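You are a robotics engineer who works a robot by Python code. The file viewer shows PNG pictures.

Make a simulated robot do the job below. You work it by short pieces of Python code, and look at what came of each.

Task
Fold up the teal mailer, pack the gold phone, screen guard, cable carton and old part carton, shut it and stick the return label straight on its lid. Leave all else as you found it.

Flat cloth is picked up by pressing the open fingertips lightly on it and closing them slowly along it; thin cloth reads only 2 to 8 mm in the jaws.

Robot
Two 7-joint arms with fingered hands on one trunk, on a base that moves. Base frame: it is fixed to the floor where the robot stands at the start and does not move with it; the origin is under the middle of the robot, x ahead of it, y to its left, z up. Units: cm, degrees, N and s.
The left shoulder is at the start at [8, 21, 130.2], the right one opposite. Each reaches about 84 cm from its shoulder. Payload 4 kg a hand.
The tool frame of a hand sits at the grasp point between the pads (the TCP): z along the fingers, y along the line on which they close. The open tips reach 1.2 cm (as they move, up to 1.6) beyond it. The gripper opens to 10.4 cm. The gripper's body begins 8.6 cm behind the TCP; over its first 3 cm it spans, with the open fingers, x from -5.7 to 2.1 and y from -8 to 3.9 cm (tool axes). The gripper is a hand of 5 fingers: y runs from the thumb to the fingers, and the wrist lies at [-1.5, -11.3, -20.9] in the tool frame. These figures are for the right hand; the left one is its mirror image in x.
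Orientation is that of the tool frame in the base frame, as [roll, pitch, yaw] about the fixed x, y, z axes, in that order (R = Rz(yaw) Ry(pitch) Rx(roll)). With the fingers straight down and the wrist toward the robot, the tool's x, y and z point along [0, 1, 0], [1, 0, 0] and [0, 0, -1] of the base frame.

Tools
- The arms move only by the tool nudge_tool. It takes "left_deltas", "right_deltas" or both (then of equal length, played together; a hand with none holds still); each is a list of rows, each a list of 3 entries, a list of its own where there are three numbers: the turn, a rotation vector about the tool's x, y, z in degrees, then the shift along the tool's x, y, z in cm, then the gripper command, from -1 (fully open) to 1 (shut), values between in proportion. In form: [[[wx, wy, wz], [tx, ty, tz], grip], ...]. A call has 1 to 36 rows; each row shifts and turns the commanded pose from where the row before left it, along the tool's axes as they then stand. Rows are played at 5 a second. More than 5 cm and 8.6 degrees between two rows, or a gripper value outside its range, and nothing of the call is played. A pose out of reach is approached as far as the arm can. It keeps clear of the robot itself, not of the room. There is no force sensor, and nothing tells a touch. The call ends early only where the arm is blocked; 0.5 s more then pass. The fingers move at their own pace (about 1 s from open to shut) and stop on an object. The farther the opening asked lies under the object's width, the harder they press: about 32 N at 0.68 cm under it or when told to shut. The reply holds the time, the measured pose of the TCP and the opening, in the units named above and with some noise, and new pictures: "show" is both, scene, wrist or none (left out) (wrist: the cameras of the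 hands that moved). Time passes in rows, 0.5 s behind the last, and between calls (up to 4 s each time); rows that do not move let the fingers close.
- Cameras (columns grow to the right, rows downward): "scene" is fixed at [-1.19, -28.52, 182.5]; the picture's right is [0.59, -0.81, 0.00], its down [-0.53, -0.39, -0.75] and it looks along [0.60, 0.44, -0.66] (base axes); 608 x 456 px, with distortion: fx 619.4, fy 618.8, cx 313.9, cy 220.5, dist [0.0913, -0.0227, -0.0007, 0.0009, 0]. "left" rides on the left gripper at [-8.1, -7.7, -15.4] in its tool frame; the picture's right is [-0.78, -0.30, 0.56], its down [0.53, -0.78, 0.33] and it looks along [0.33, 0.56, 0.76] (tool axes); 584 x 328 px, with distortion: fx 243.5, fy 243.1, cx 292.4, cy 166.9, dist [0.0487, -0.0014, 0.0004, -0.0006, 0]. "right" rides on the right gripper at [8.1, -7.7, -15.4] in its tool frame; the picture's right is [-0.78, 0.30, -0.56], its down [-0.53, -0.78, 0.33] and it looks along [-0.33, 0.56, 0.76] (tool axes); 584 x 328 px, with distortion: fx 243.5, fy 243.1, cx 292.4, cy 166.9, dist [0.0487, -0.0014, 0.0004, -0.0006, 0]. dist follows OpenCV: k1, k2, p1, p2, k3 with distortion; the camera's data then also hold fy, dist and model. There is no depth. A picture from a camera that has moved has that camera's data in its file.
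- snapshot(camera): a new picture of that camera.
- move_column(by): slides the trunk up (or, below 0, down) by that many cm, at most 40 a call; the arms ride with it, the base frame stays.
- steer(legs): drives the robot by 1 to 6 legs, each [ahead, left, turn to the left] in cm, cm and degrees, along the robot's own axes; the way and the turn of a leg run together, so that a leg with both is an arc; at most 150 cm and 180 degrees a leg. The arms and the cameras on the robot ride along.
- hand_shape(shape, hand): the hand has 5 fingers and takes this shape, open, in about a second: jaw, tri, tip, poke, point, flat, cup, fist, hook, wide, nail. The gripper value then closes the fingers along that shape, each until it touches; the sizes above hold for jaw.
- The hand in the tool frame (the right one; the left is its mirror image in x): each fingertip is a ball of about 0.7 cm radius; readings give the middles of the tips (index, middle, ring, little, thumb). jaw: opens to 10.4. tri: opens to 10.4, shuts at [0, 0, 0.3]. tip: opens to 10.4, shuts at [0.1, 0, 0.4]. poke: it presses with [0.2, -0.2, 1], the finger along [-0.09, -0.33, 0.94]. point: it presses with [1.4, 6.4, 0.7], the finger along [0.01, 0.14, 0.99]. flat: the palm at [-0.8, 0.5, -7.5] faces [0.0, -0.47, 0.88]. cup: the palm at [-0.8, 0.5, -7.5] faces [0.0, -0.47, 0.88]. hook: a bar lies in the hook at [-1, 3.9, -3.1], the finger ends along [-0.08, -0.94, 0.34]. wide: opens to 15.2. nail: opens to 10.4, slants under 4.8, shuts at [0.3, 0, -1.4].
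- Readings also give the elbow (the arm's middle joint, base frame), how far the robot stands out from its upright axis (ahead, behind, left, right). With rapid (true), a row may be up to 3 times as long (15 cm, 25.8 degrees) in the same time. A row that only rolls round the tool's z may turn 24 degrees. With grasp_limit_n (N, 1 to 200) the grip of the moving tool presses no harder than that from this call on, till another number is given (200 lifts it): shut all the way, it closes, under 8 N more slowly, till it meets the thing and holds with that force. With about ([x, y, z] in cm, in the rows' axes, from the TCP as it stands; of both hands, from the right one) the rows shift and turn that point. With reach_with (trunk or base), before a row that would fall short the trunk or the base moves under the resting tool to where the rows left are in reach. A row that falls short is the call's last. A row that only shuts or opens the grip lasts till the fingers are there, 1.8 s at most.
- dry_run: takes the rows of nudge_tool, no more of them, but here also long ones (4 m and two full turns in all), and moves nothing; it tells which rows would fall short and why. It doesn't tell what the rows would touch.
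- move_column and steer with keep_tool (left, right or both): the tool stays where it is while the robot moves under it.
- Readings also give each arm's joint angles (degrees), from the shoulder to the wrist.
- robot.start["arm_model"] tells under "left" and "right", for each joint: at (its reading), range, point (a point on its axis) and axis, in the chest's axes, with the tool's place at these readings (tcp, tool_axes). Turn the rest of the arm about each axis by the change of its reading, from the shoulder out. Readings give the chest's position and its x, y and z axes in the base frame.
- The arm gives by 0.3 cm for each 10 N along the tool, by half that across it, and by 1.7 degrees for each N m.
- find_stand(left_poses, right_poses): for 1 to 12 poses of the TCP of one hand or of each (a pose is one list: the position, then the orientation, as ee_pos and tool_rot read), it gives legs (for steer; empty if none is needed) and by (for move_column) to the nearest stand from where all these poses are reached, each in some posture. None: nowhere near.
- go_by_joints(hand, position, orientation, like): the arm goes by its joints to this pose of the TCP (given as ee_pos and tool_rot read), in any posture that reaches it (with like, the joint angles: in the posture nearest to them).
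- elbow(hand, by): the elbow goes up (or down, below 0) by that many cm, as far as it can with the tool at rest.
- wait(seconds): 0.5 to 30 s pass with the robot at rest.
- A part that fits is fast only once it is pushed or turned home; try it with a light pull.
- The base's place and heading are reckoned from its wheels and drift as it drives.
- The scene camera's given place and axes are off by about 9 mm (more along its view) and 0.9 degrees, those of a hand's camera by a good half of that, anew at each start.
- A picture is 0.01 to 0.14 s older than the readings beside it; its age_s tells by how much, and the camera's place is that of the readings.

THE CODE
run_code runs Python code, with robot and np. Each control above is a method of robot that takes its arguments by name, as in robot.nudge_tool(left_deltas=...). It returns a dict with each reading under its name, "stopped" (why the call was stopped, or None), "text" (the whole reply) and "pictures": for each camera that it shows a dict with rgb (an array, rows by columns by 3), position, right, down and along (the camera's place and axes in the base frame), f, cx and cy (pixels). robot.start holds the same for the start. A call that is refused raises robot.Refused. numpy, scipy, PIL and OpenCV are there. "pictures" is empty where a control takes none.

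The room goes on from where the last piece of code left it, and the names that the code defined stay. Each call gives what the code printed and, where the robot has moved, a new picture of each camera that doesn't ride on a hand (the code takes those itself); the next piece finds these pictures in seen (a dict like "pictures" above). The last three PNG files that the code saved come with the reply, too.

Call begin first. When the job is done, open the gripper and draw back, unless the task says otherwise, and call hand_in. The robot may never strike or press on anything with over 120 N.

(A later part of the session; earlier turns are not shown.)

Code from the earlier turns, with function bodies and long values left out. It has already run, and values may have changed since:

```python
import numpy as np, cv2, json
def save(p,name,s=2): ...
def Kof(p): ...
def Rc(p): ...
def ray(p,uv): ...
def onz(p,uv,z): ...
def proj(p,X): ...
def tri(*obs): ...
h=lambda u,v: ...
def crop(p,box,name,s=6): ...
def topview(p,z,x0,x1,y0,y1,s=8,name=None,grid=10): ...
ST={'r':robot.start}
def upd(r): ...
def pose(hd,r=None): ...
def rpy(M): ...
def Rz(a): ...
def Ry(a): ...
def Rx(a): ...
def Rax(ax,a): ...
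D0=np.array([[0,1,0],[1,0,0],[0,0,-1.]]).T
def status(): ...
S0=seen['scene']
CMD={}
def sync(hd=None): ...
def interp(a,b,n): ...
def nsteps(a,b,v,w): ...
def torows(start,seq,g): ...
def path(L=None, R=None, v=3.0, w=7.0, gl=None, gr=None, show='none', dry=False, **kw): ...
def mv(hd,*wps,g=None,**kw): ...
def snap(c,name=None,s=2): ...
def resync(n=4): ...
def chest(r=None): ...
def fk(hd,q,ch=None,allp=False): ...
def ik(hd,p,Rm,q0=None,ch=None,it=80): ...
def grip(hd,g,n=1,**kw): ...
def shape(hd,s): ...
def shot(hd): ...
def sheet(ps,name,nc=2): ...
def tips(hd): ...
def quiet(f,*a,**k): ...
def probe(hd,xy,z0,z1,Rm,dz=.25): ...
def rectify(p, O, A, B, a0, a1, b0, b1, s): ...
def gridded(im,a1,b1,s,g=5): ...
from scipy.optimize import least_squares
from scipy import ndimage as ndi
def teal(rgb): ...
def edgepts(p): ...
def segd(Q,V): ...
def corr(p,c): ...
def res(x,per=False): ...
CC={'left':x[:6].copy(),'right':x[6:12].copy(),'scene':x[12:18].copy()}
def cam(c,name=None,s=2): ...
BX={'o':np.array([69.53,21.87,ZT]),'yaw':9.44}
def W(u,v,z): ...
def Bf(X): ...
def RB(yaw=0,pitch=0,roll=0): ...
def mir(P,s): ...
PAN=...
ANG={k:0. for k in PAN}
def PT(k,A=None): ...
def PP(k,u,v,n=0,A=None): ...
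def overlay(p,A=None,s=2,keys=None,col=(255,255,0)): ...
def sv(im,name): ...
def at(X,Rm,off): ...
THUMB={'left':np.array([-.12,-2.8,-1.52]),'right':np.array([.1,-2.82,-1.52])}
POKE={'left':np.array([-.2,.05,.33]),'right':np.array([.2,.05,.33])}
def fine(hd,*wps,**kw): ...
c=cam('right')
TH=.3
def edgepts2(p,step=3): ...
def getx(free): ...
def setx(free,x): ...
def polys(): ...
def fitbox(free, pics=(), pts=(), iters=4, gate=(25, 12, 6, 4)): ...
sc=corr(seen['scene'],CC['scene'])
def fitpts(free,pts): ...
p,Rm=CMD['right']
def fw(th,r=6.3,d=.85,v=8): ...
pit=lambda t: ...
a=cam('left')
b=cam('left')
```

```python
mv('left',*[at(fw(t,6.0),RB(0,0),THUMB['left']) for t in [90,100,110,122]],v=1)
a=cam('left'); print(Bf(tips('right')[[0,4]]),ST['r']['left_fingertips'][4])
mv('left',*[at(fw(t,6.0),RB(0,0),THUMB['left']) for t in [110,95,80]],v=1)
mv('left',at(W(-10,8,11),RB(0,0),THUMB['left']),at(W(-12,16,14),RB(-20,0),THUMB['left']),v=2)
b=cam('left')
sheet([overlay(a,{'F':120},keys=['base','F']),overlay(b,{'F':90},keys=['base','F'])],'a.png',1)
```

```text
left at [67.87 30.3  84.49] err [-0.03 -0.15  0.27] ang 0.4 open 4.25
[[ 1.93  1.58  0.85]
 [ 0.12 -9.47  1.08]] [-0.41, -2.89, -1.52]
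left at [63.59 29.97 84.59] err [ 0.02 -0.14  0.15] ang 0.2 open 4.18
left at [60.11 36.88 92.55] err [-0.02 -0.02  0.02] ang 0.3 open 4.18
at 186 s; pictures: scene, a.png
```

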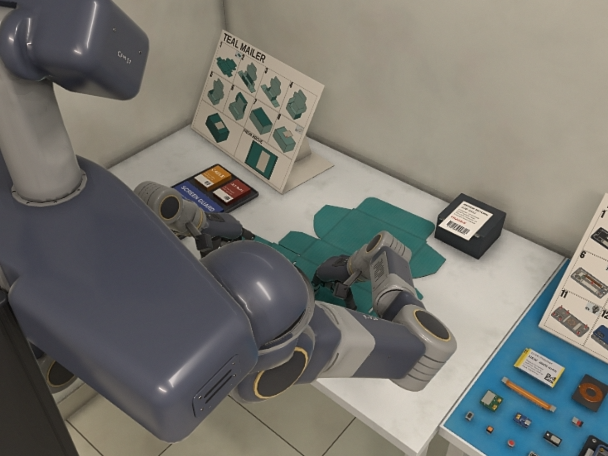

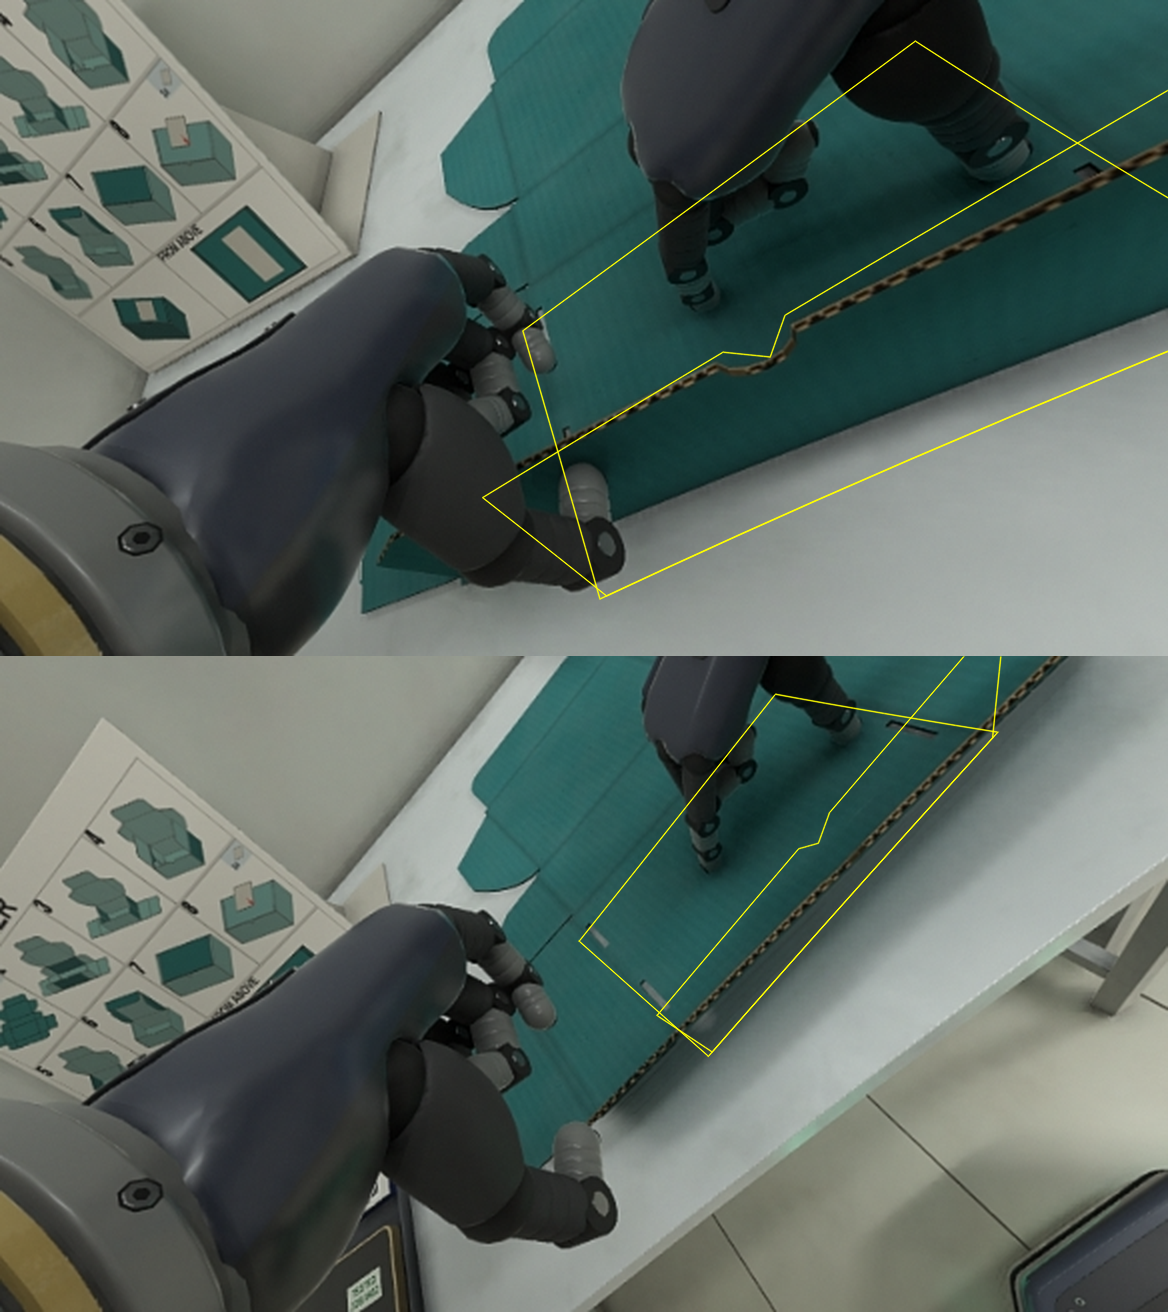

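```python
sc=corr(seen['scene'],CC['scene'])
BX['yaw']=0; BX['o'][:2]+=[.8,.3]; ANG['F']=65
fitbox(['x','y','yaw'],[sc,b])
fitpts(['F'],[(a,'F',(-14.7,-1),(795,330)),(a,'F',(-14.7,1),(720,370))]); Aa=dict(ANG)
fitpts(['F'],[(b,'F',(-14.7,-1),(878,848-656)),(b,'F',(-14.7,1),(845,882-656))])
sheet([overlay(a,Aa),overlay(b)],'a.png',1)
```

```text
{'x': 72.21, 'y': 22.33, 'yaw': -0.03} n [86, 51] med 0.46 pts []
{'F': 99.2} [-2.6  2.2 -0.1 -0.7]
{'F': 57.4} [-2.7  3.8 -3.9  4.2]
at 186 s; pictures: a.png
```

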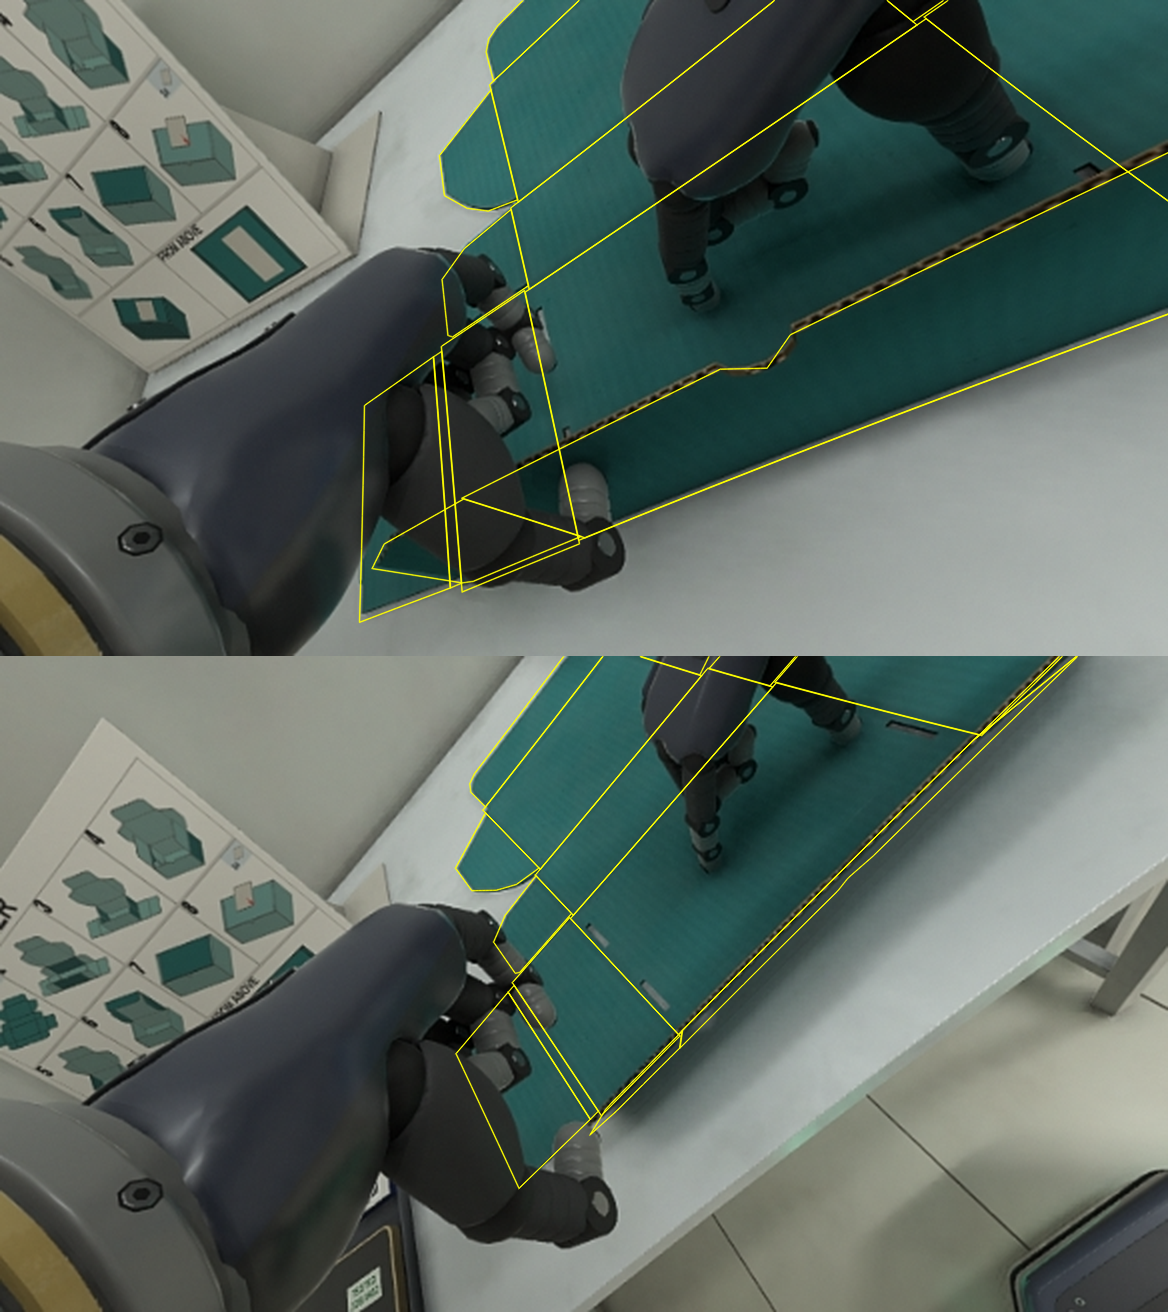

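```python
ANG['F']=62
def up(hd,dz,**kw): p,Rm=CMD[hd]; return mv(hd,(p+[0,0,dz],Rm),**kw)
up('right',3); shape('left','poke')
fine('right',(W(3,0,3),RB(85)))
mv('right',(W(3,0,TH+.9-.75),RB(85)),v=1); print(ST['r']['right_fingertips'],Bf(tips('right')[[0,4]]))
Rp=RB(0,-40)
fine('left',at(W(-15,8,10),Rp,POKE['left']),at(W(-14,2.5,5.2),Rp,POKE['left']))
a=cam('left')
mv('left',*[at(fw(t,6.3,v=2.5),Rp,POKE['left']) for t in [58,70,80,90,100,110]],v=1)
b=cam('left'); print(Bf(tips('right')[[0,4]]),ST['r']['left_fingertips'][0])
sheet([overlay(a,keys=['base','F']),overlay(b,{'F':110},keys=['base','F'])],'a.png',1)
```

```text
right at [71.79 18.89 83.9 ] err [-0.11 -0.02 -0.05] ang 0.5 open 9.57
right at [75.12 22.36 83.11] err [-0.09  0.03  0.06] ang 0.6 open 10.39
right at [75.29 22.36 80.97] err [0.08 0.03 0.47] ang 0.4 open 10.39
[[-0.02, 5.91, 0.2], [-0.85, -0.39, -4.77], [-2.47, -0.74, -5.51], [-3.63, -0.91, -6.23], [0.04, -6.15, 0.05]] [[ 3.65  5.91  0.72]
 [ 2.48 -6.09  0.87]]
left at [58.01 25.06 85.5 ] err [0.05 0.02 0.03] ang 0.3 open 0.0
left at [65.96 25.13 86.54] err [-0.    0.1  -0.09] ang 0.2 open 0.0
[[ 3.65  5.57  0.73]
 [ 2.37 -5.39  1.02]] [-0.16, -0.12, 0.21]
at 203 s; pictures: scene, a.png
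```

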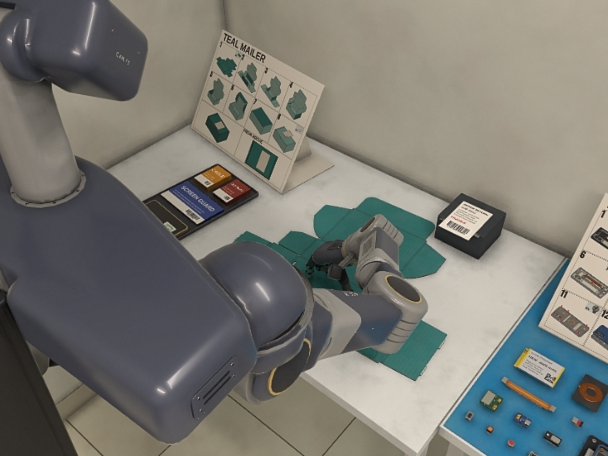

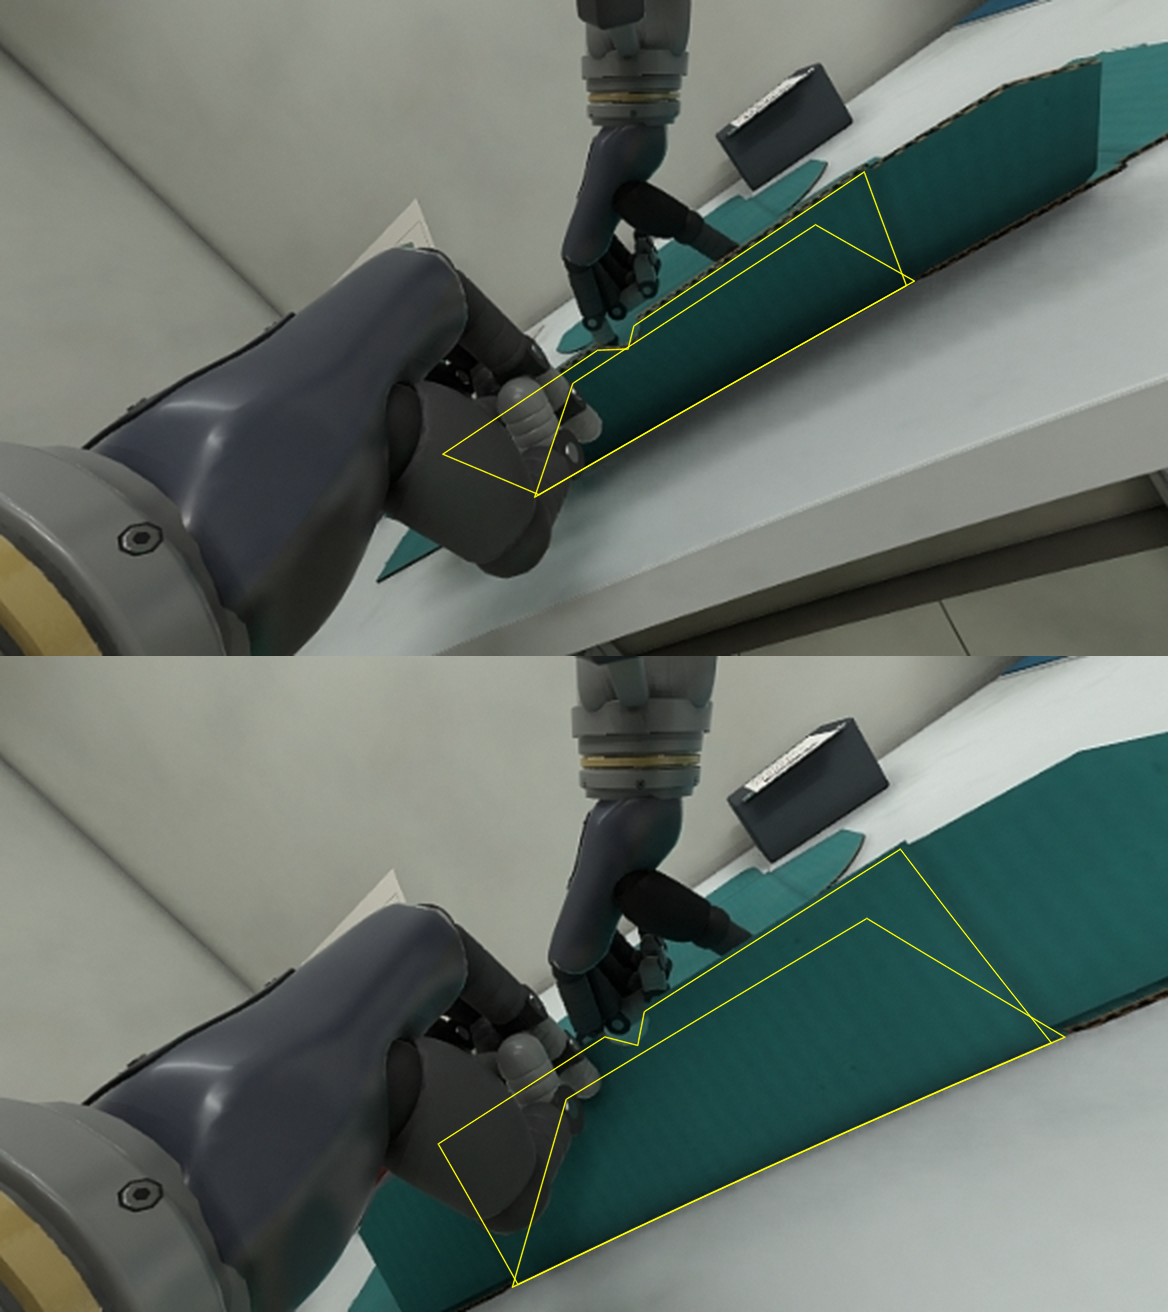

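```python
mv('left',*[at(fw(t,6.3,v=2.5),Rp,POKE['left']) for t in [120,128,136]],v=1)
upd(robot.wait(seconds=2))
a=cam('left'); print(Bf(tips('right')[[0,4]]),ST['r']['left_fingertips'][0])
mv('left',*[at(fw(t,6.3,v=2.5),Rp,POKE['left']) for t in [120,105,90,75]],v=1.5)
mv('left',at(W(-12,6,12),Rp,POKE['left']),(W(-6,26,14),RB(-60,-15)))
b=cam('left')
sheet([overlay(a,{'F':135},keys=['base','F']),overlay(b,{'F':90})],'a.png',1)
```

```text
left at [68.67 25.03 85.53] err [ 0.12 -0.    0.12] ang 0.1 open 0.0
[[ 3.65  5.56  0.73]
 [ 2.37 -5.4   1.02]] [-0.36, -0.93, -0.17]
left at [62.38 25.28 86.27] err [ 0.22  0.24 -0.02] ang 0.2 open 0.0
left at [63.9  40.61 93.36] err [-2.32 -7.72 -0.69] ang 25.5 open 0.0
at 214 s; pictures: scene, a.png
```

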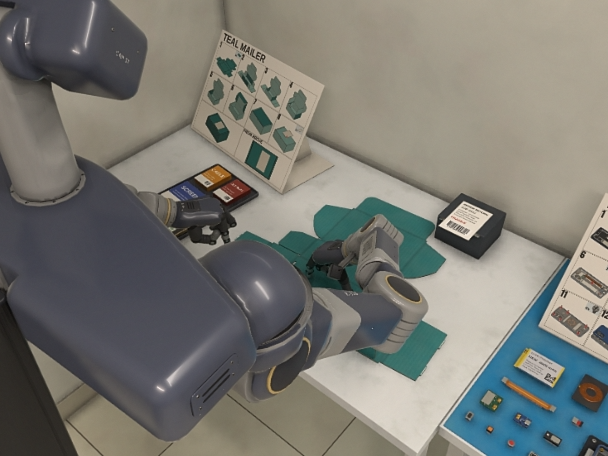

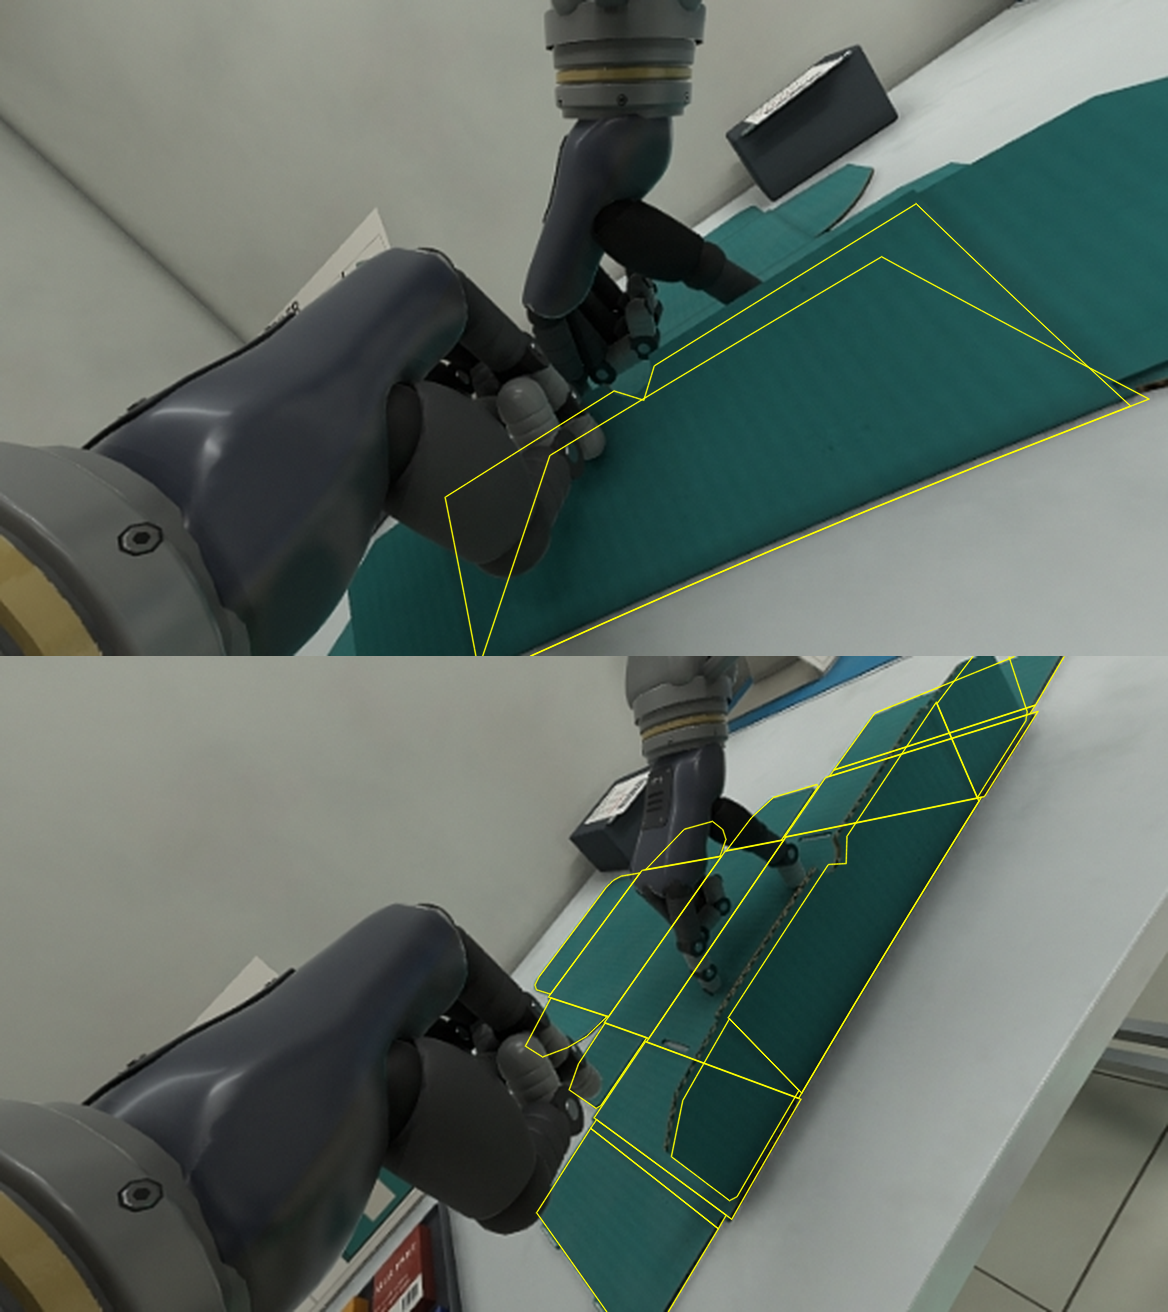

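```python
print(ST['r']['text']); print(ST['r'].keys())
```

```text
clock: 213.8
left_ee_pos: [63.9, 40.61, 93.36]
left_tool_rot: [155.4, -3.2, 53.7]
left_opening: 0.0
left_shape: poke
left_fingertips: [[-0.23, -0.13, 0.13], [0.89, -0.42, -4.67], [2.53, -0.73, -5.51], [3.72, -0.89, -6.19], [-0.49, -0.45, -4.11]]
left_joint angles: [-95.0, -67.2, 53.2, 105.3, 22.0, -2.4, 29.8]
left_elbow: [26.45, 70.36, 119.93]
left hand out of reach, approached as far as the arm can: row 10 (row 10: joint 2 at its end (1 is at the shoulder); short by 1.9 cm and 6.0 degrees)
right_ee_pos: [75.4, 22.61, 81.13]
right_tool_rot: [179.3, 0.4, 174.6]
right_opening: 8.51
right_shape: tip
right_fingertips: [[0.12, 5.29, 0.39], [-0.85, -0.39, -4.77], [-2.47, -0.74, -5.51], [-3.63, -0.91, -6.23], [0.27, -5.73, 0.0]]
right_joint angles: [3.7, 57.2, -78.5, 29.2, 103.5, -51.1, -78.7]
right_elbow: [50.62, -3.31, 113.74]
left joints allow a turn about the tool's z of: [0.0, -300.0]
trunk travel left (down, up): [-67.6, 16.4]
robot x, y, heading: [17.92, 21.36, -0.0]
stands out: [64.1, 27.0, 55.7, 32.1]
chest position: [19.16, 20.8, 130.23]
chest axes: [[0.9999, 0.0025, -0.0124], [-0.0025, 1.0, 0.0051], [0.0124, -0.005, 0.9999]]
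dict_keys(['stopped', 'text', 'clock', 'left_ee_pos', 'left_tool_rot', 'left_opening', 'left_shape', 'left_fingertips', 'left_joint angles', 'left_elbow', 'left hand out of reach, approached as far as the arm can', 'right_ee_pos', 'right_tool_rot', 'right_opening', 'right_shape', 'right_fingertips', 'right_joint angles', 'right_elbow', "left joints allow a turn about the tool's z of", 'trunk travel left (down, up)', 'robot x, y, heading', 'stands out', 'chest position', 'chest axes', 'pictures'])
at 214 s; pictures: none, as the robot has not moved
```

```python
def upd(r):
    if 'left_ee_pos' in r: ST['r']=r
    odd=[(k,r[k]) for k in r if any(w in k for w in ('reach','block','short','near','clear','held back','bump'))]
    if odd and not r.get('stopped'): r['stopped']=str(odd)
    if r.get('stopped'): print('STOPPED:',r['stopped'])
    return r
QN={'left':[15,15,10,100,15,-75,-15],'right':[-15,15,-10,100,-15,-75,15]}
def goj(hd,p,Rm,q0=None):
    q,e,el=ik(hd,np.array(p,float),Rm,QN[hd] if q0 is None else q0); print('like',q,e,el)
    r=upd(robot.go_by_joints(hand=hd,position=[float(a) for a in p],orientation=rpy(Rm),like=q.tolist())); upd(robot.wait(seconds=.5)); sync(hd)
    print(hd,pose(hd)[0],ST['r'][hd+'_joint angles'],ST['r'][hd+'_elbow']); return r
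sync('left'); up('left',8)
goj('left',W(-4,26,20),RB(-40,0))
p,Rm=CMD['right']; mv('right',(p+[-6,0,0],Rm),v=1); up('right',4)
upd(robot.move_column(by=-0.01)) if False else None
BX['o'][0]-=6; ANG['F']=92
a=cam('left'); sc=cam('scene')
fitbox(['x','y','yaw','F'],[sc,a]); sv(overlay(a),'a.png')
```

```text
left at [ 63.71  40.56 101.31] err [-0.19 -0.05 -0.05] ang 0.1 open 0.0
like [  18.71   30.31    3.91   92.55   30.93 -101.87  -50.44] 0.0016855633474147137 [ 38.38  47.02 103.11]
left [ 68.23  48.28 100.02] [20.6, 28.9, 4.5, 94.7, 32.2, -103.1, -52.0] [37.34, 46.8, 102.5]
right at [69.69 22.48 81.21] err [0.48 0.15 0.71] ang 1.3 open 8.49
right at [69.32 22.26 84.7 ] err [ 0.11 -0.07  0.2 ] ang 0.6 open 9.51
{'x': 71.17, 'y': 22.3, 'yaw': 0.95, 'F': 77.64} n [84, 160] med 0.28 pts []
at 227 s; pictures: scene, a.png
```

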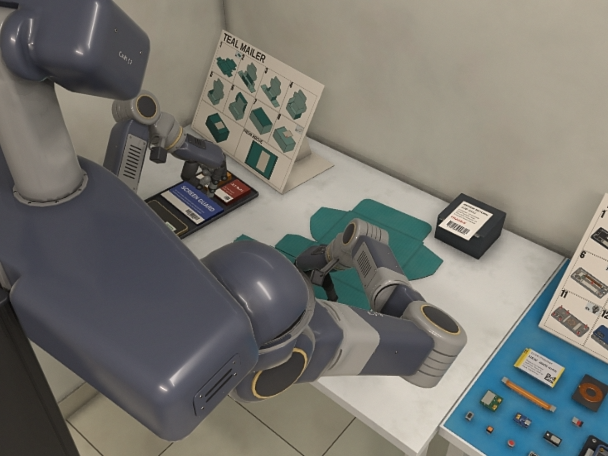

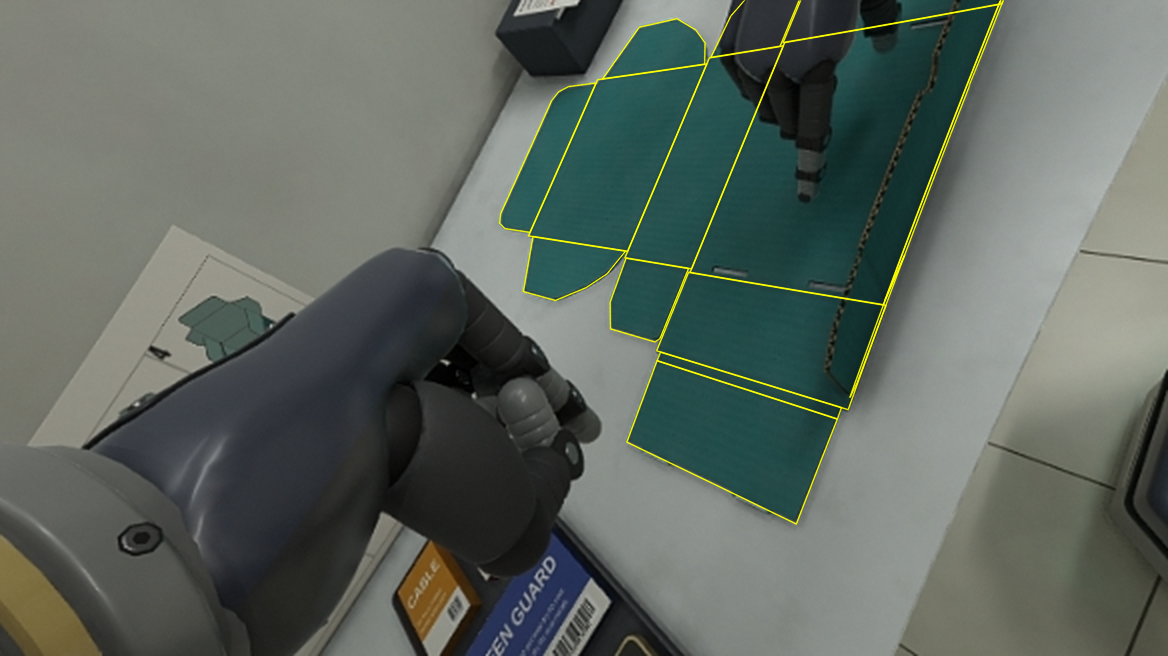

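```python
fitpts(['F'],[(a,'FeL',(-13.02,18.2),(827,370)),(a,'F',(-14.7,-1),(936,58)),(a,'F',(-14.7,1),(920,97))])
Rr=RB(90,0,0)
Rr=Ry(12)@Rr   # lean the hand's top away from the wall
mv('right',(W(-3,0,4),Rr),(W(-4,0,2.2),Rr),(W(-11.5,0,2.2),Rr),(W(-8,0,2.5),Rr),v=1.5)
BX['o'][0]-=5
a=cam('left'); sc=cam('scene')
fitbox(['x','y','yaw'],[sc,a]); sv(overlay(a),'a.png'); status()
```

```text
{'F': 94.1} [-1.1  1.6 -1.   0.2  0.9 -3.9]
right at [63.2  22.46 82.58] err [0.03 0.3  0.03] ang 0.6 open 9.34
{'x': 66.27, 'y': 22.07, 'yaw': 0.32} n [94, 243] med 0.32 pts []
left [68.25, 48.41, 99.92] [-179.9, -0.2, 50.0] poke open 0.0 q [20.6, 28.9, 4.6, 94.9, 32.3, -103.2, -51.9] elb [37.34, 46.8, 102.5]
right [63.2, 22.46, 82.58] [-179.9, -11.8, -179.6] tip open 9.34 q [18.5, 52.7, -88.2, 56.0, 96.8, -58.6, -61.7] elb [47.53, -8.81, 111.83]
base [17.91, 21.36, -0.0] chest [19.36, 20.63, 130.36] t 231.5
at 232 s; pictures: scene, a.png
```

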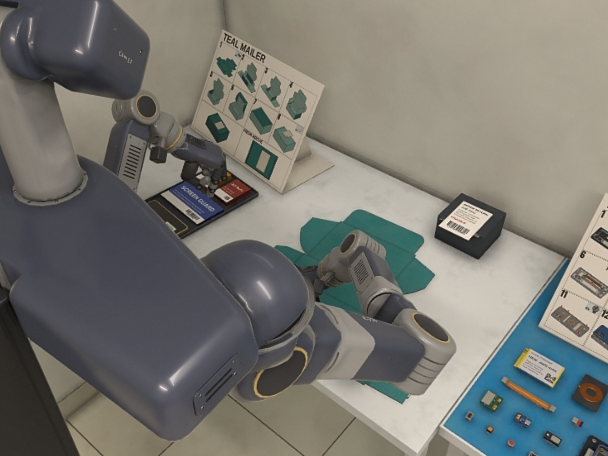

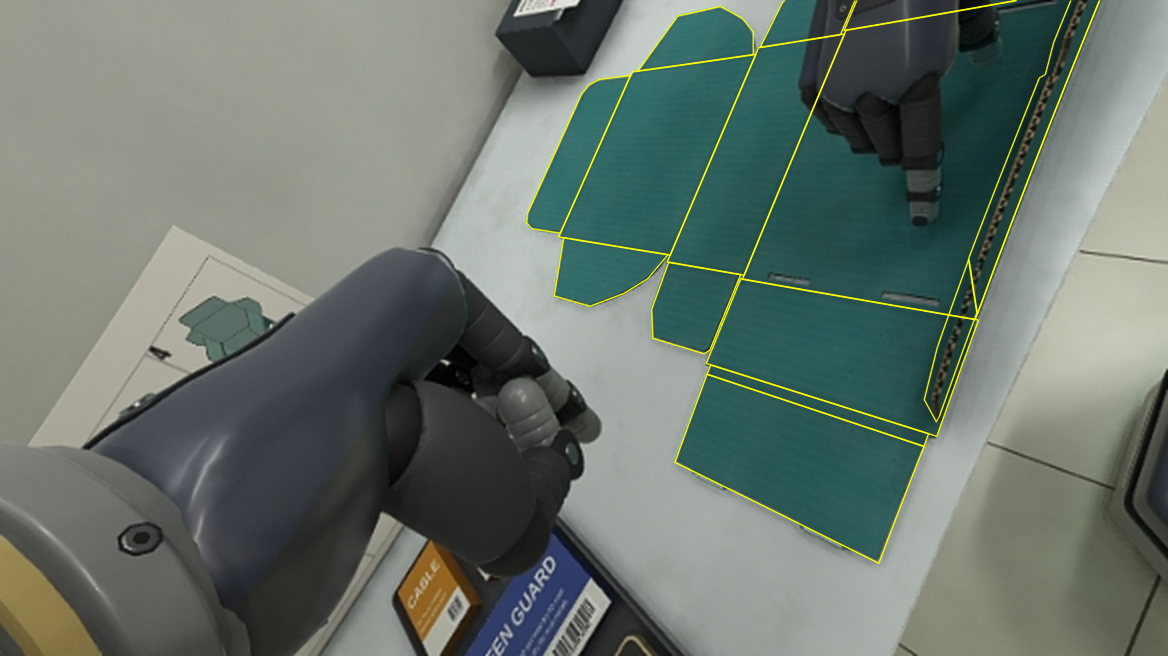

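```python
fitpts(['F'],[(a,'FeL',(-13.02,18.2),(938,403))])
def sim(hd,wps,dx=0,dz=0,q0=None,dy=0,pr=True):
    c,C=chest(); ch=(c+[dx+1,dy-.7,dz],C); q=np.array(QN[hd] if q0 is None else q0,float); worst=0
    for p,Rm in wps:
        q,e,el=ik(hd,np.array(p),Rm,q,ch); worst=max(worst,e)
        if pr: print(np.round(q),'%.1f'%e,np.round(el))
    return worst
def wingpose(th,vv=15.7,u=23,roll=None,pitch=-4,dn=-.9,A=None):
    el=min(th,20+.18*th)/1.0; A=A or {'B':th,'lid':.57*el,'WL':.5*el}
    X=PP('WL',u,vv,dn,A); ro=(th+A['lid'])*.75 if roll is None else roll
    Rm=Rz(BX['yaw'])@Ry(-ro)@Rz(-90)@Ry(pitch)@D0
    return at(X,Rm,THUMB['left'])
wps=[wingpose(t,pitch=-4 if t==0 else -20) for t in (0,10,25,40,55,70,85,95)]
for dx,dz in [(0,-8),(4,-8),(4,-14),(8,-10)]:
    print(dx,dz); sim('left',wps,dx,dz)
```

```text
{'F': 88.2} [-0.  0.]
0 -8
[   4.   67.   -4.    3.   46.  -66. -108.] 5.7 [ 54.  44. 109.]
[   9.   67.    3.    3.   56.  -73. -123.] 3.8 [ 53.  46. 109.]
[  10.   59.    5.   24.   58.  -81. -127.] 0.0 [ 51.  46. 105.]
[   9.   44.    6.   53.   60.  -84. -127.] 0.0 [46. 45. 99.]
[   9.   32.    8.   72.   65.  -84. -132.] 0.0 [41. 44. 96.]
[   9.   20.   10.   85.   71.  -82. -143.] 0.0 [35. 43. 93.]
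[   8.    9.   12.   93.   80.  -80. -158.] 0.0 [29. 42. 92.]
[  14.    1.    8.   95.   87.  -79. -171.] 0.1 [26. 41. 92.]
4 -8
[   5.   66.   -5.    3.   47.  -70. -109.] 3.2 [ 57.  45. 108.]
[  10.   66.    3.    3.   56.  -78. -124.] 1.4 [ 57.  47. 108.]
[  10.   47.    4.   44.   58.  -87. -121.] 0.0 [ 51.  46. 100.]
[  10.   36.    6.   66.   61.  -87. -123.] 0.0 [47. 45. 97.]
[  10.   25.    8.   82.   66.  -86. -130.] 0.0 [42. 44. 94.]
[  10.   13.   10.   94.   72.  -84. -141.] 0.0 [36. 43. 93.]
[  10.    1.   12.  100.   82.  -81. -158.] 0.0 [30. 41. 92.]
[  -7.   -6.   28.  101.   90.  -79. -171.] 0.3 [26. 42. 93.]
4 -14
[   5.   72.   -5.    3.   47.  -77. -105.] 1.9 [ 59.  45. 105.]
[  10.   72.    3.    3.   55.  -84. -119.] 0.1 [ 58.  47. 105.]
[  10.   50.    4.   52.   58.  -91. -112.] 0.0 [52. 46. 95.]
[  10.   40.    6.   71.   61.  -92. -114.] 0.0 [48. 45. 92.]
[  10.   30.    8.   88.   65.  -91. -120.] 0.0 [44. 44. 89.]
[  10.   19.   10.  100.   71.  -88. -130.] 0.0 [38. 43. 87.]
[  10.    6.   12.  108.   79.  -84. -146.] 0.0 [32. 42. 86.]
[  11.   -3.   13.  110.   86.  -82. -160.] 0.0 [28. 41. 86.]
8 -10
[   6.   67.   -6.    3.   47.  -78. -107.] 0.3 [ 62.  45. 107.]
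[  11.   55.    1.   26.   56.  -88. -114.] 0.0 [ 58.  46. 101.]
[  11.   40.    3.   61.   59.  -92. -113.] 0.0 [52. 45. 96.]
[  12.   30.    5.   79.   62.  -91. -117.] 0.0 [48. 44. 93.]
[  12.   20.    7.   93.   67.  -89. -125.] 0.0 [43. 43. 91.]
[  13.    8.    9.  104.   74.  -86. -137.] 0.0 [37. 42. 90.]
[  14.   -5.   11.  109.   83.  -84. -155.] 0.0 [31. 40. 90.]
[  15.  -13.   12.  110.   90.  -83. -170.] 0.0 [27. 39. 91.]
at 232 s; pictures: none, as the robot has not moved
```

```python
up('right',11)
r=upd(robot.steer(legs=[[10,0,0]],keep_tool='both'))
r=upd(robot.move_column(by=-10,keep_tool='both'))
resync(3); status(); print(ST['r']['stands out'])
a=cam('left'); b=cam('right')
fitbox(['x','y','yaw'],[a,b]); sheet([overlay(a),overlay(b)],'a.png',1)
print(onz(corr(S0,CC['scene']),h(275,742),0))
```

```text
right at [63.23 22.47 93.59] err [0.06 0.31 0.04] ang 0.7 open 9.47
left [68.32, 48.55, 99.94] [-180.0, -0.1, 50.0] poke open 0.0 q [52.3, 37.0, -26.5, 115.6, 57.5, -115.4, -26.7] elb [45.01, 56.26, 95.08]
right [63.09, 22.65, 93.32] [-179.8, -11.8, -179.5] tip open 9.49 q [33.0, 69.6, -86.6, 100.2, 96.0, -67.7, -24.6] elb [58.18, -16.31, 109.38]
base [27.54, 21.05, 0.3] chest [27.95, 21.52, 120.12] t 243.4
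[46.7, 27.0, 41.6, 44.7]
{'x': 66.58, 'y': 22.05, 'yaw': 0.27} n [241, 31] med 0.28 pts []
[66.06 94.61  0.  ]
at 244 s; pictures: scene, a.png
```

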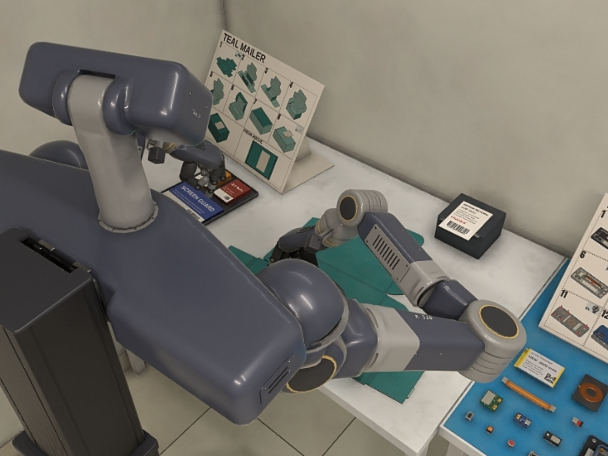

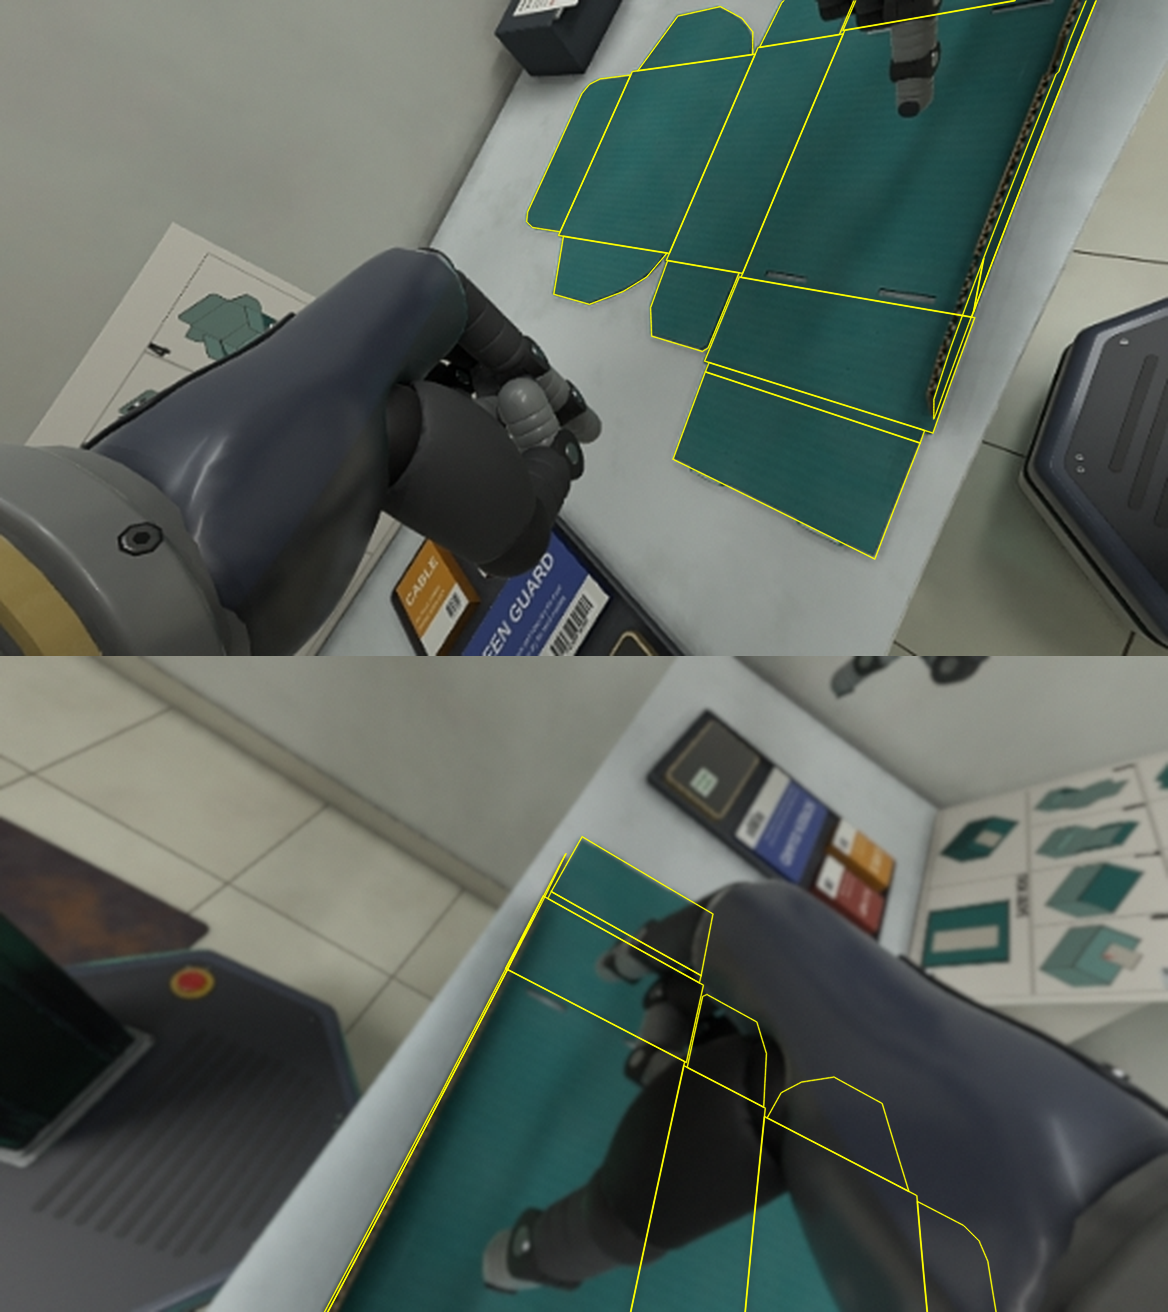

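```python
ANG['F']=89
fine('right',(W(-1.5,-1,3.5),RB(88)))
mv('right',(W(-1.5,-1,TH+.9-.7),RB(88)),v=1)
shape('left','nail'); grip('left',.2,2); print(ST['r']['left_fingertips'])
Rs=RB(-90,-4)
print(mv('left',at(W(23,19,8),Rs,THUMB['left']),at(W(23,18.7,1),Rs,THUMB['left']),dry=True))
fine('left',at(W(23,19,8),Rs,THUMB['left']),at(W(23,18.7,2),Rs,THUMB['left']))
for z in (1.4,1.2,1.05,.9,.75,.6):
    quiet(mv,'left',at(W(23,18.7,z),Rs,THUMB['left'])); f=ST['r']['left_fingertips']; print(z,f[0],f[4],Bf(tips('left')[[0,4]]).ravel())
a=cam('left'); sv(overlay(a),'a.png'); status()
```

```text
right at [65.16 21.02 83.58] err [ 0.08 -0.02  0.03] ang 0.2 open 9.49
right at [65.08 21.01 81.07] err [-0.   -0.03  0.52] ang 0.6 open 9.54
[[-0.14, 2.84, -1.4], [0.89, -0.42, -4.67], [2.53, -0.73, -5.51], [3.59, -0.84, -6.18], [-0.19, -2.85, -1.48]]
every row is in reach
left fingertips at the last pose, as now bent (base frame): [[89.5, 35.1, 81.5], [90.4, 38.6, 84.5], [92.0, 38.9, 85.3], [93.1, 39.1, 86.0], [89.4, 40.8, 81.2]]
left at [89.62 38.07 80.64] err [-0.    0.12 -0.09] ang 0.5 open 4.16
1.4 [-0.14, 2.84, -1.4] [-0.19, -2.85, -1.48] [23.07 13.03  1.56 22.98 18.72  1.27]
1.2 [-0.14, 2.84, -1.4] [-0.19, -2.85, -1.48] [23.19 13.01  1.32 23.1  18.7   1.02]
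1.05 [-0.14, 2.84, -1.4] [-0.19, -2.85, -1.48] [23.1  12.9   1.2  23.02 18.58  0.9 ]
0.9 [-0.14, 2.84, -1.4] [-0.19, -2.85, -1.48] [23.08 12.98  1.05 22.99 18.66  0.75]
0.75 [-0.14, 2.84, -1.4] [-0.19, -2.85, -1.48] [23.19 12.82  1.09 23.11 18.51  0.79]
0.6 [-0.14, 2.84, -1.4] [-0.23, -2.9, -1.53] [23.22 12.83  1.07 23.1  18.57  0.81]
left [89.85, 37.73, 79.53] [176.2, 0.1, 0.6] nail open 4.18 q [10.8, 66.9, -38.1, 8.1, 77.6, -80.7, -104.9] elb [62.04, 48.93, 106.98]
right [65.13, 20.98, 81.09] [-179.7, 0.2, 178.1] tip open 9.66 q [40.8, 57.7, -102.9, 97.9, 74.8, -50.9, -32.8] elb [53.85, -17.87, 104.27]
base [27.53, 21.05, 0.3] chest [27.87, 21.35, 119.98] t 263.1
at 263 s; pictures: scene, a.png
```

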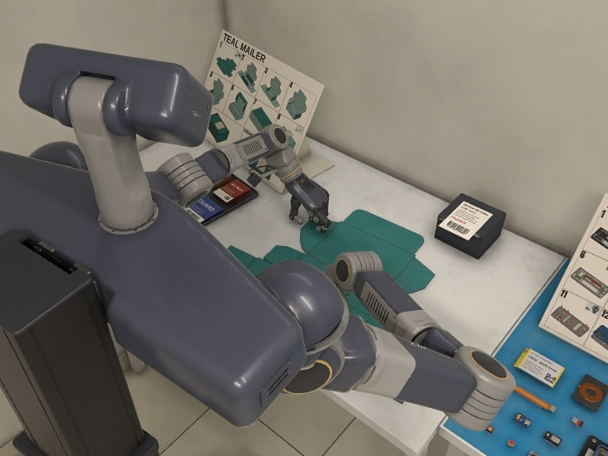

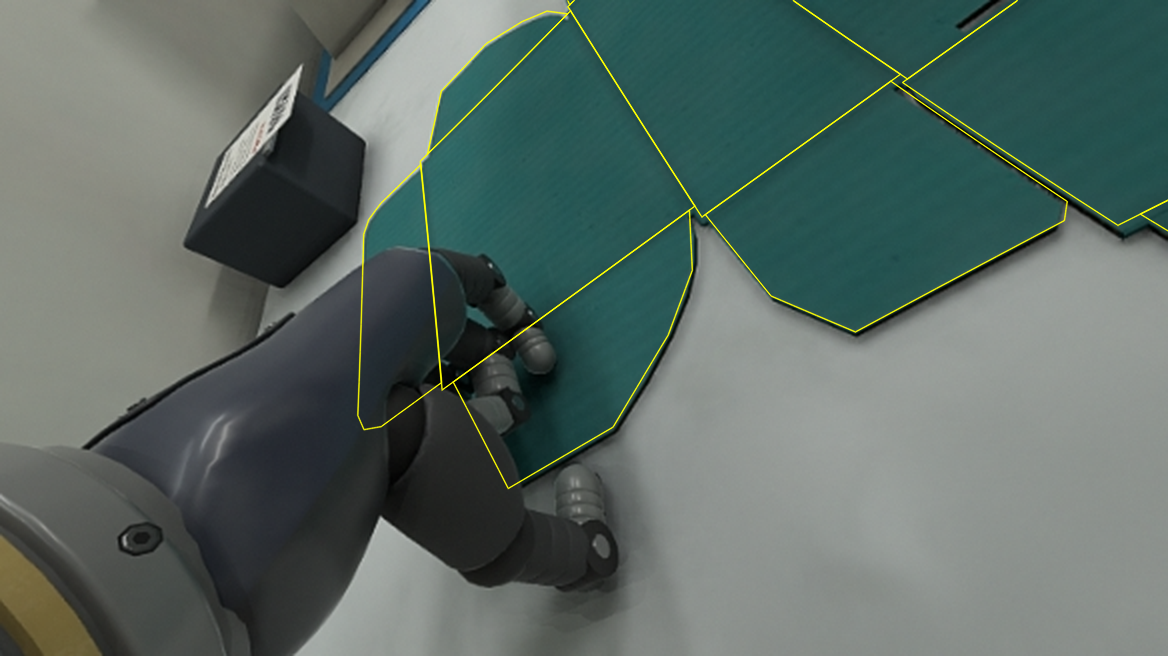

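```python
Rs=RB(-90,-7)
ims=[]
for v in (18.4,17.7,17.2,16.7):
    quiet(mv,'left',at(W(23,v,.72),Rs,THUMB['left']),v=.4); f=ST['r']['left_fingertips']; print(v,f[0],f[4],Bf(tips('left')[[0,4]]).ravel())
    a=cam('left'); ims.append(overlay(a,s=3,keys=['WL'])[400:900,650:1250])
sheet(ims,'a.png',2)
```

```text
18.4 [-0.14, 2.84, -1.4] [-0.1, -2.92, -1.48] [23.18 12.78  1.21 23.19 18.51  0.62]
17.7 [-0.14, 2.84, -1.4] [-0.1, -2.92, -1.48] [23.27 12.13  1.33 23.28 17.86  0.74]
17.2 [-0.14, 2.84, -1.4] [-0.1, -3.05, -1.47] [23.25 11.69  1.35 23.26 17.54  0.74]
16.7 [-0.14, 2.84, -1.4] [-0.1, -2.9, -1.47] [23.19 11.14  1.39 23.19 16.85  0.8 ]
at 270 s; pictures: scene, a.png
```

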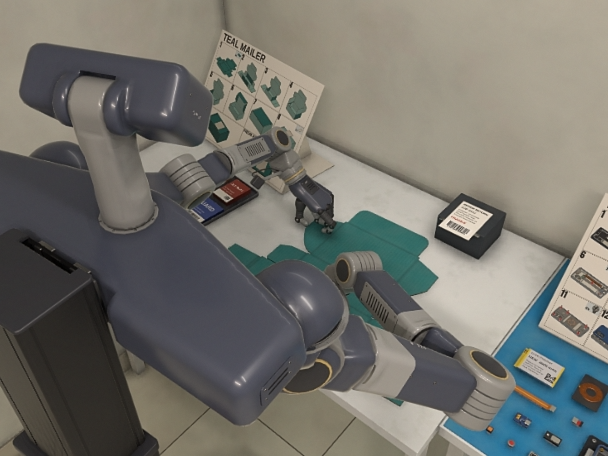

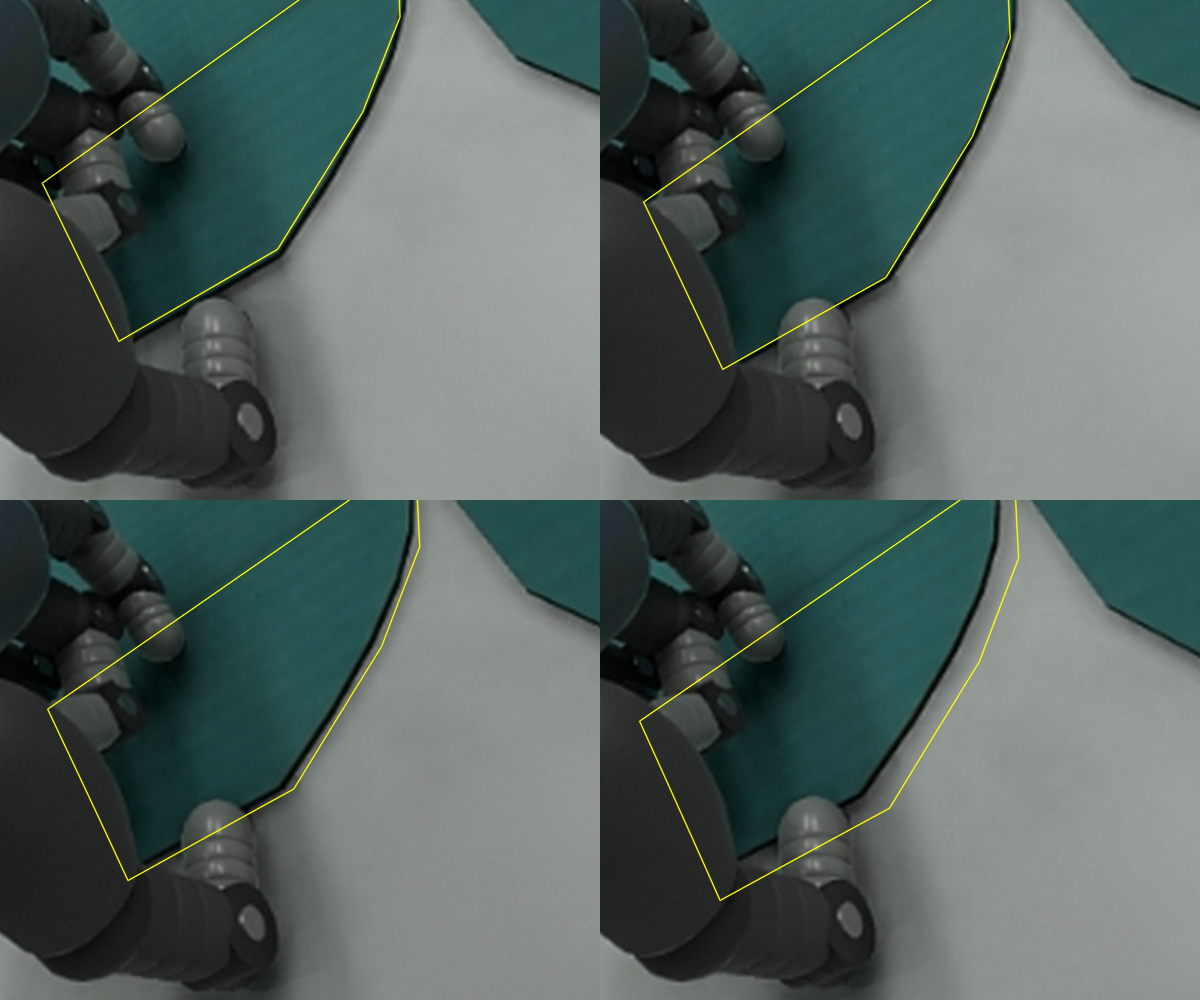

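```python
ims=[]
for v,z in ((16.65,1.1),(16.6,1.6),(16.5,2.2),(16.4,3)):
    quiet(mv,'left',at(W(23,v,z),RB(-90,-7-3*(z-.7)),THUMB['left']),v=.4); f=ST['r']['left_fingertips']; print(v,f[0],f[4],Bf(tips('left')[[0,4]]).ravel())
    a=cam('left'); ims.append(overlay(a,s=3,keys=['WL'])[400:900,650:1250])
sheet(ims,'a.png',2)
```

```text
16.65 [-0.14, 2.84, -1.4] [-0.11, -2.86, -1.35] [23.11 11.15  1.62 23.12 16.79  0.76]
16.6 [-0.14, 2.84, -1.4] [-0.19, -2.82, -1.47] [23.2  10.96  2.42 23.12 16.55  1.55]
16.5 [-0.14, 2.84, -1.4] [-0.22, -2.9, -1.53] [23.13 10.79  3.17 23.01 16.45  2.18]
16.4 [-0.14, 2.84, -1.4] [-0.09, -2.86, -1.47] [23.1  10.67  4.15 23.12 16.22  2.85]
at 277 s; pictures: scene, a.png
```

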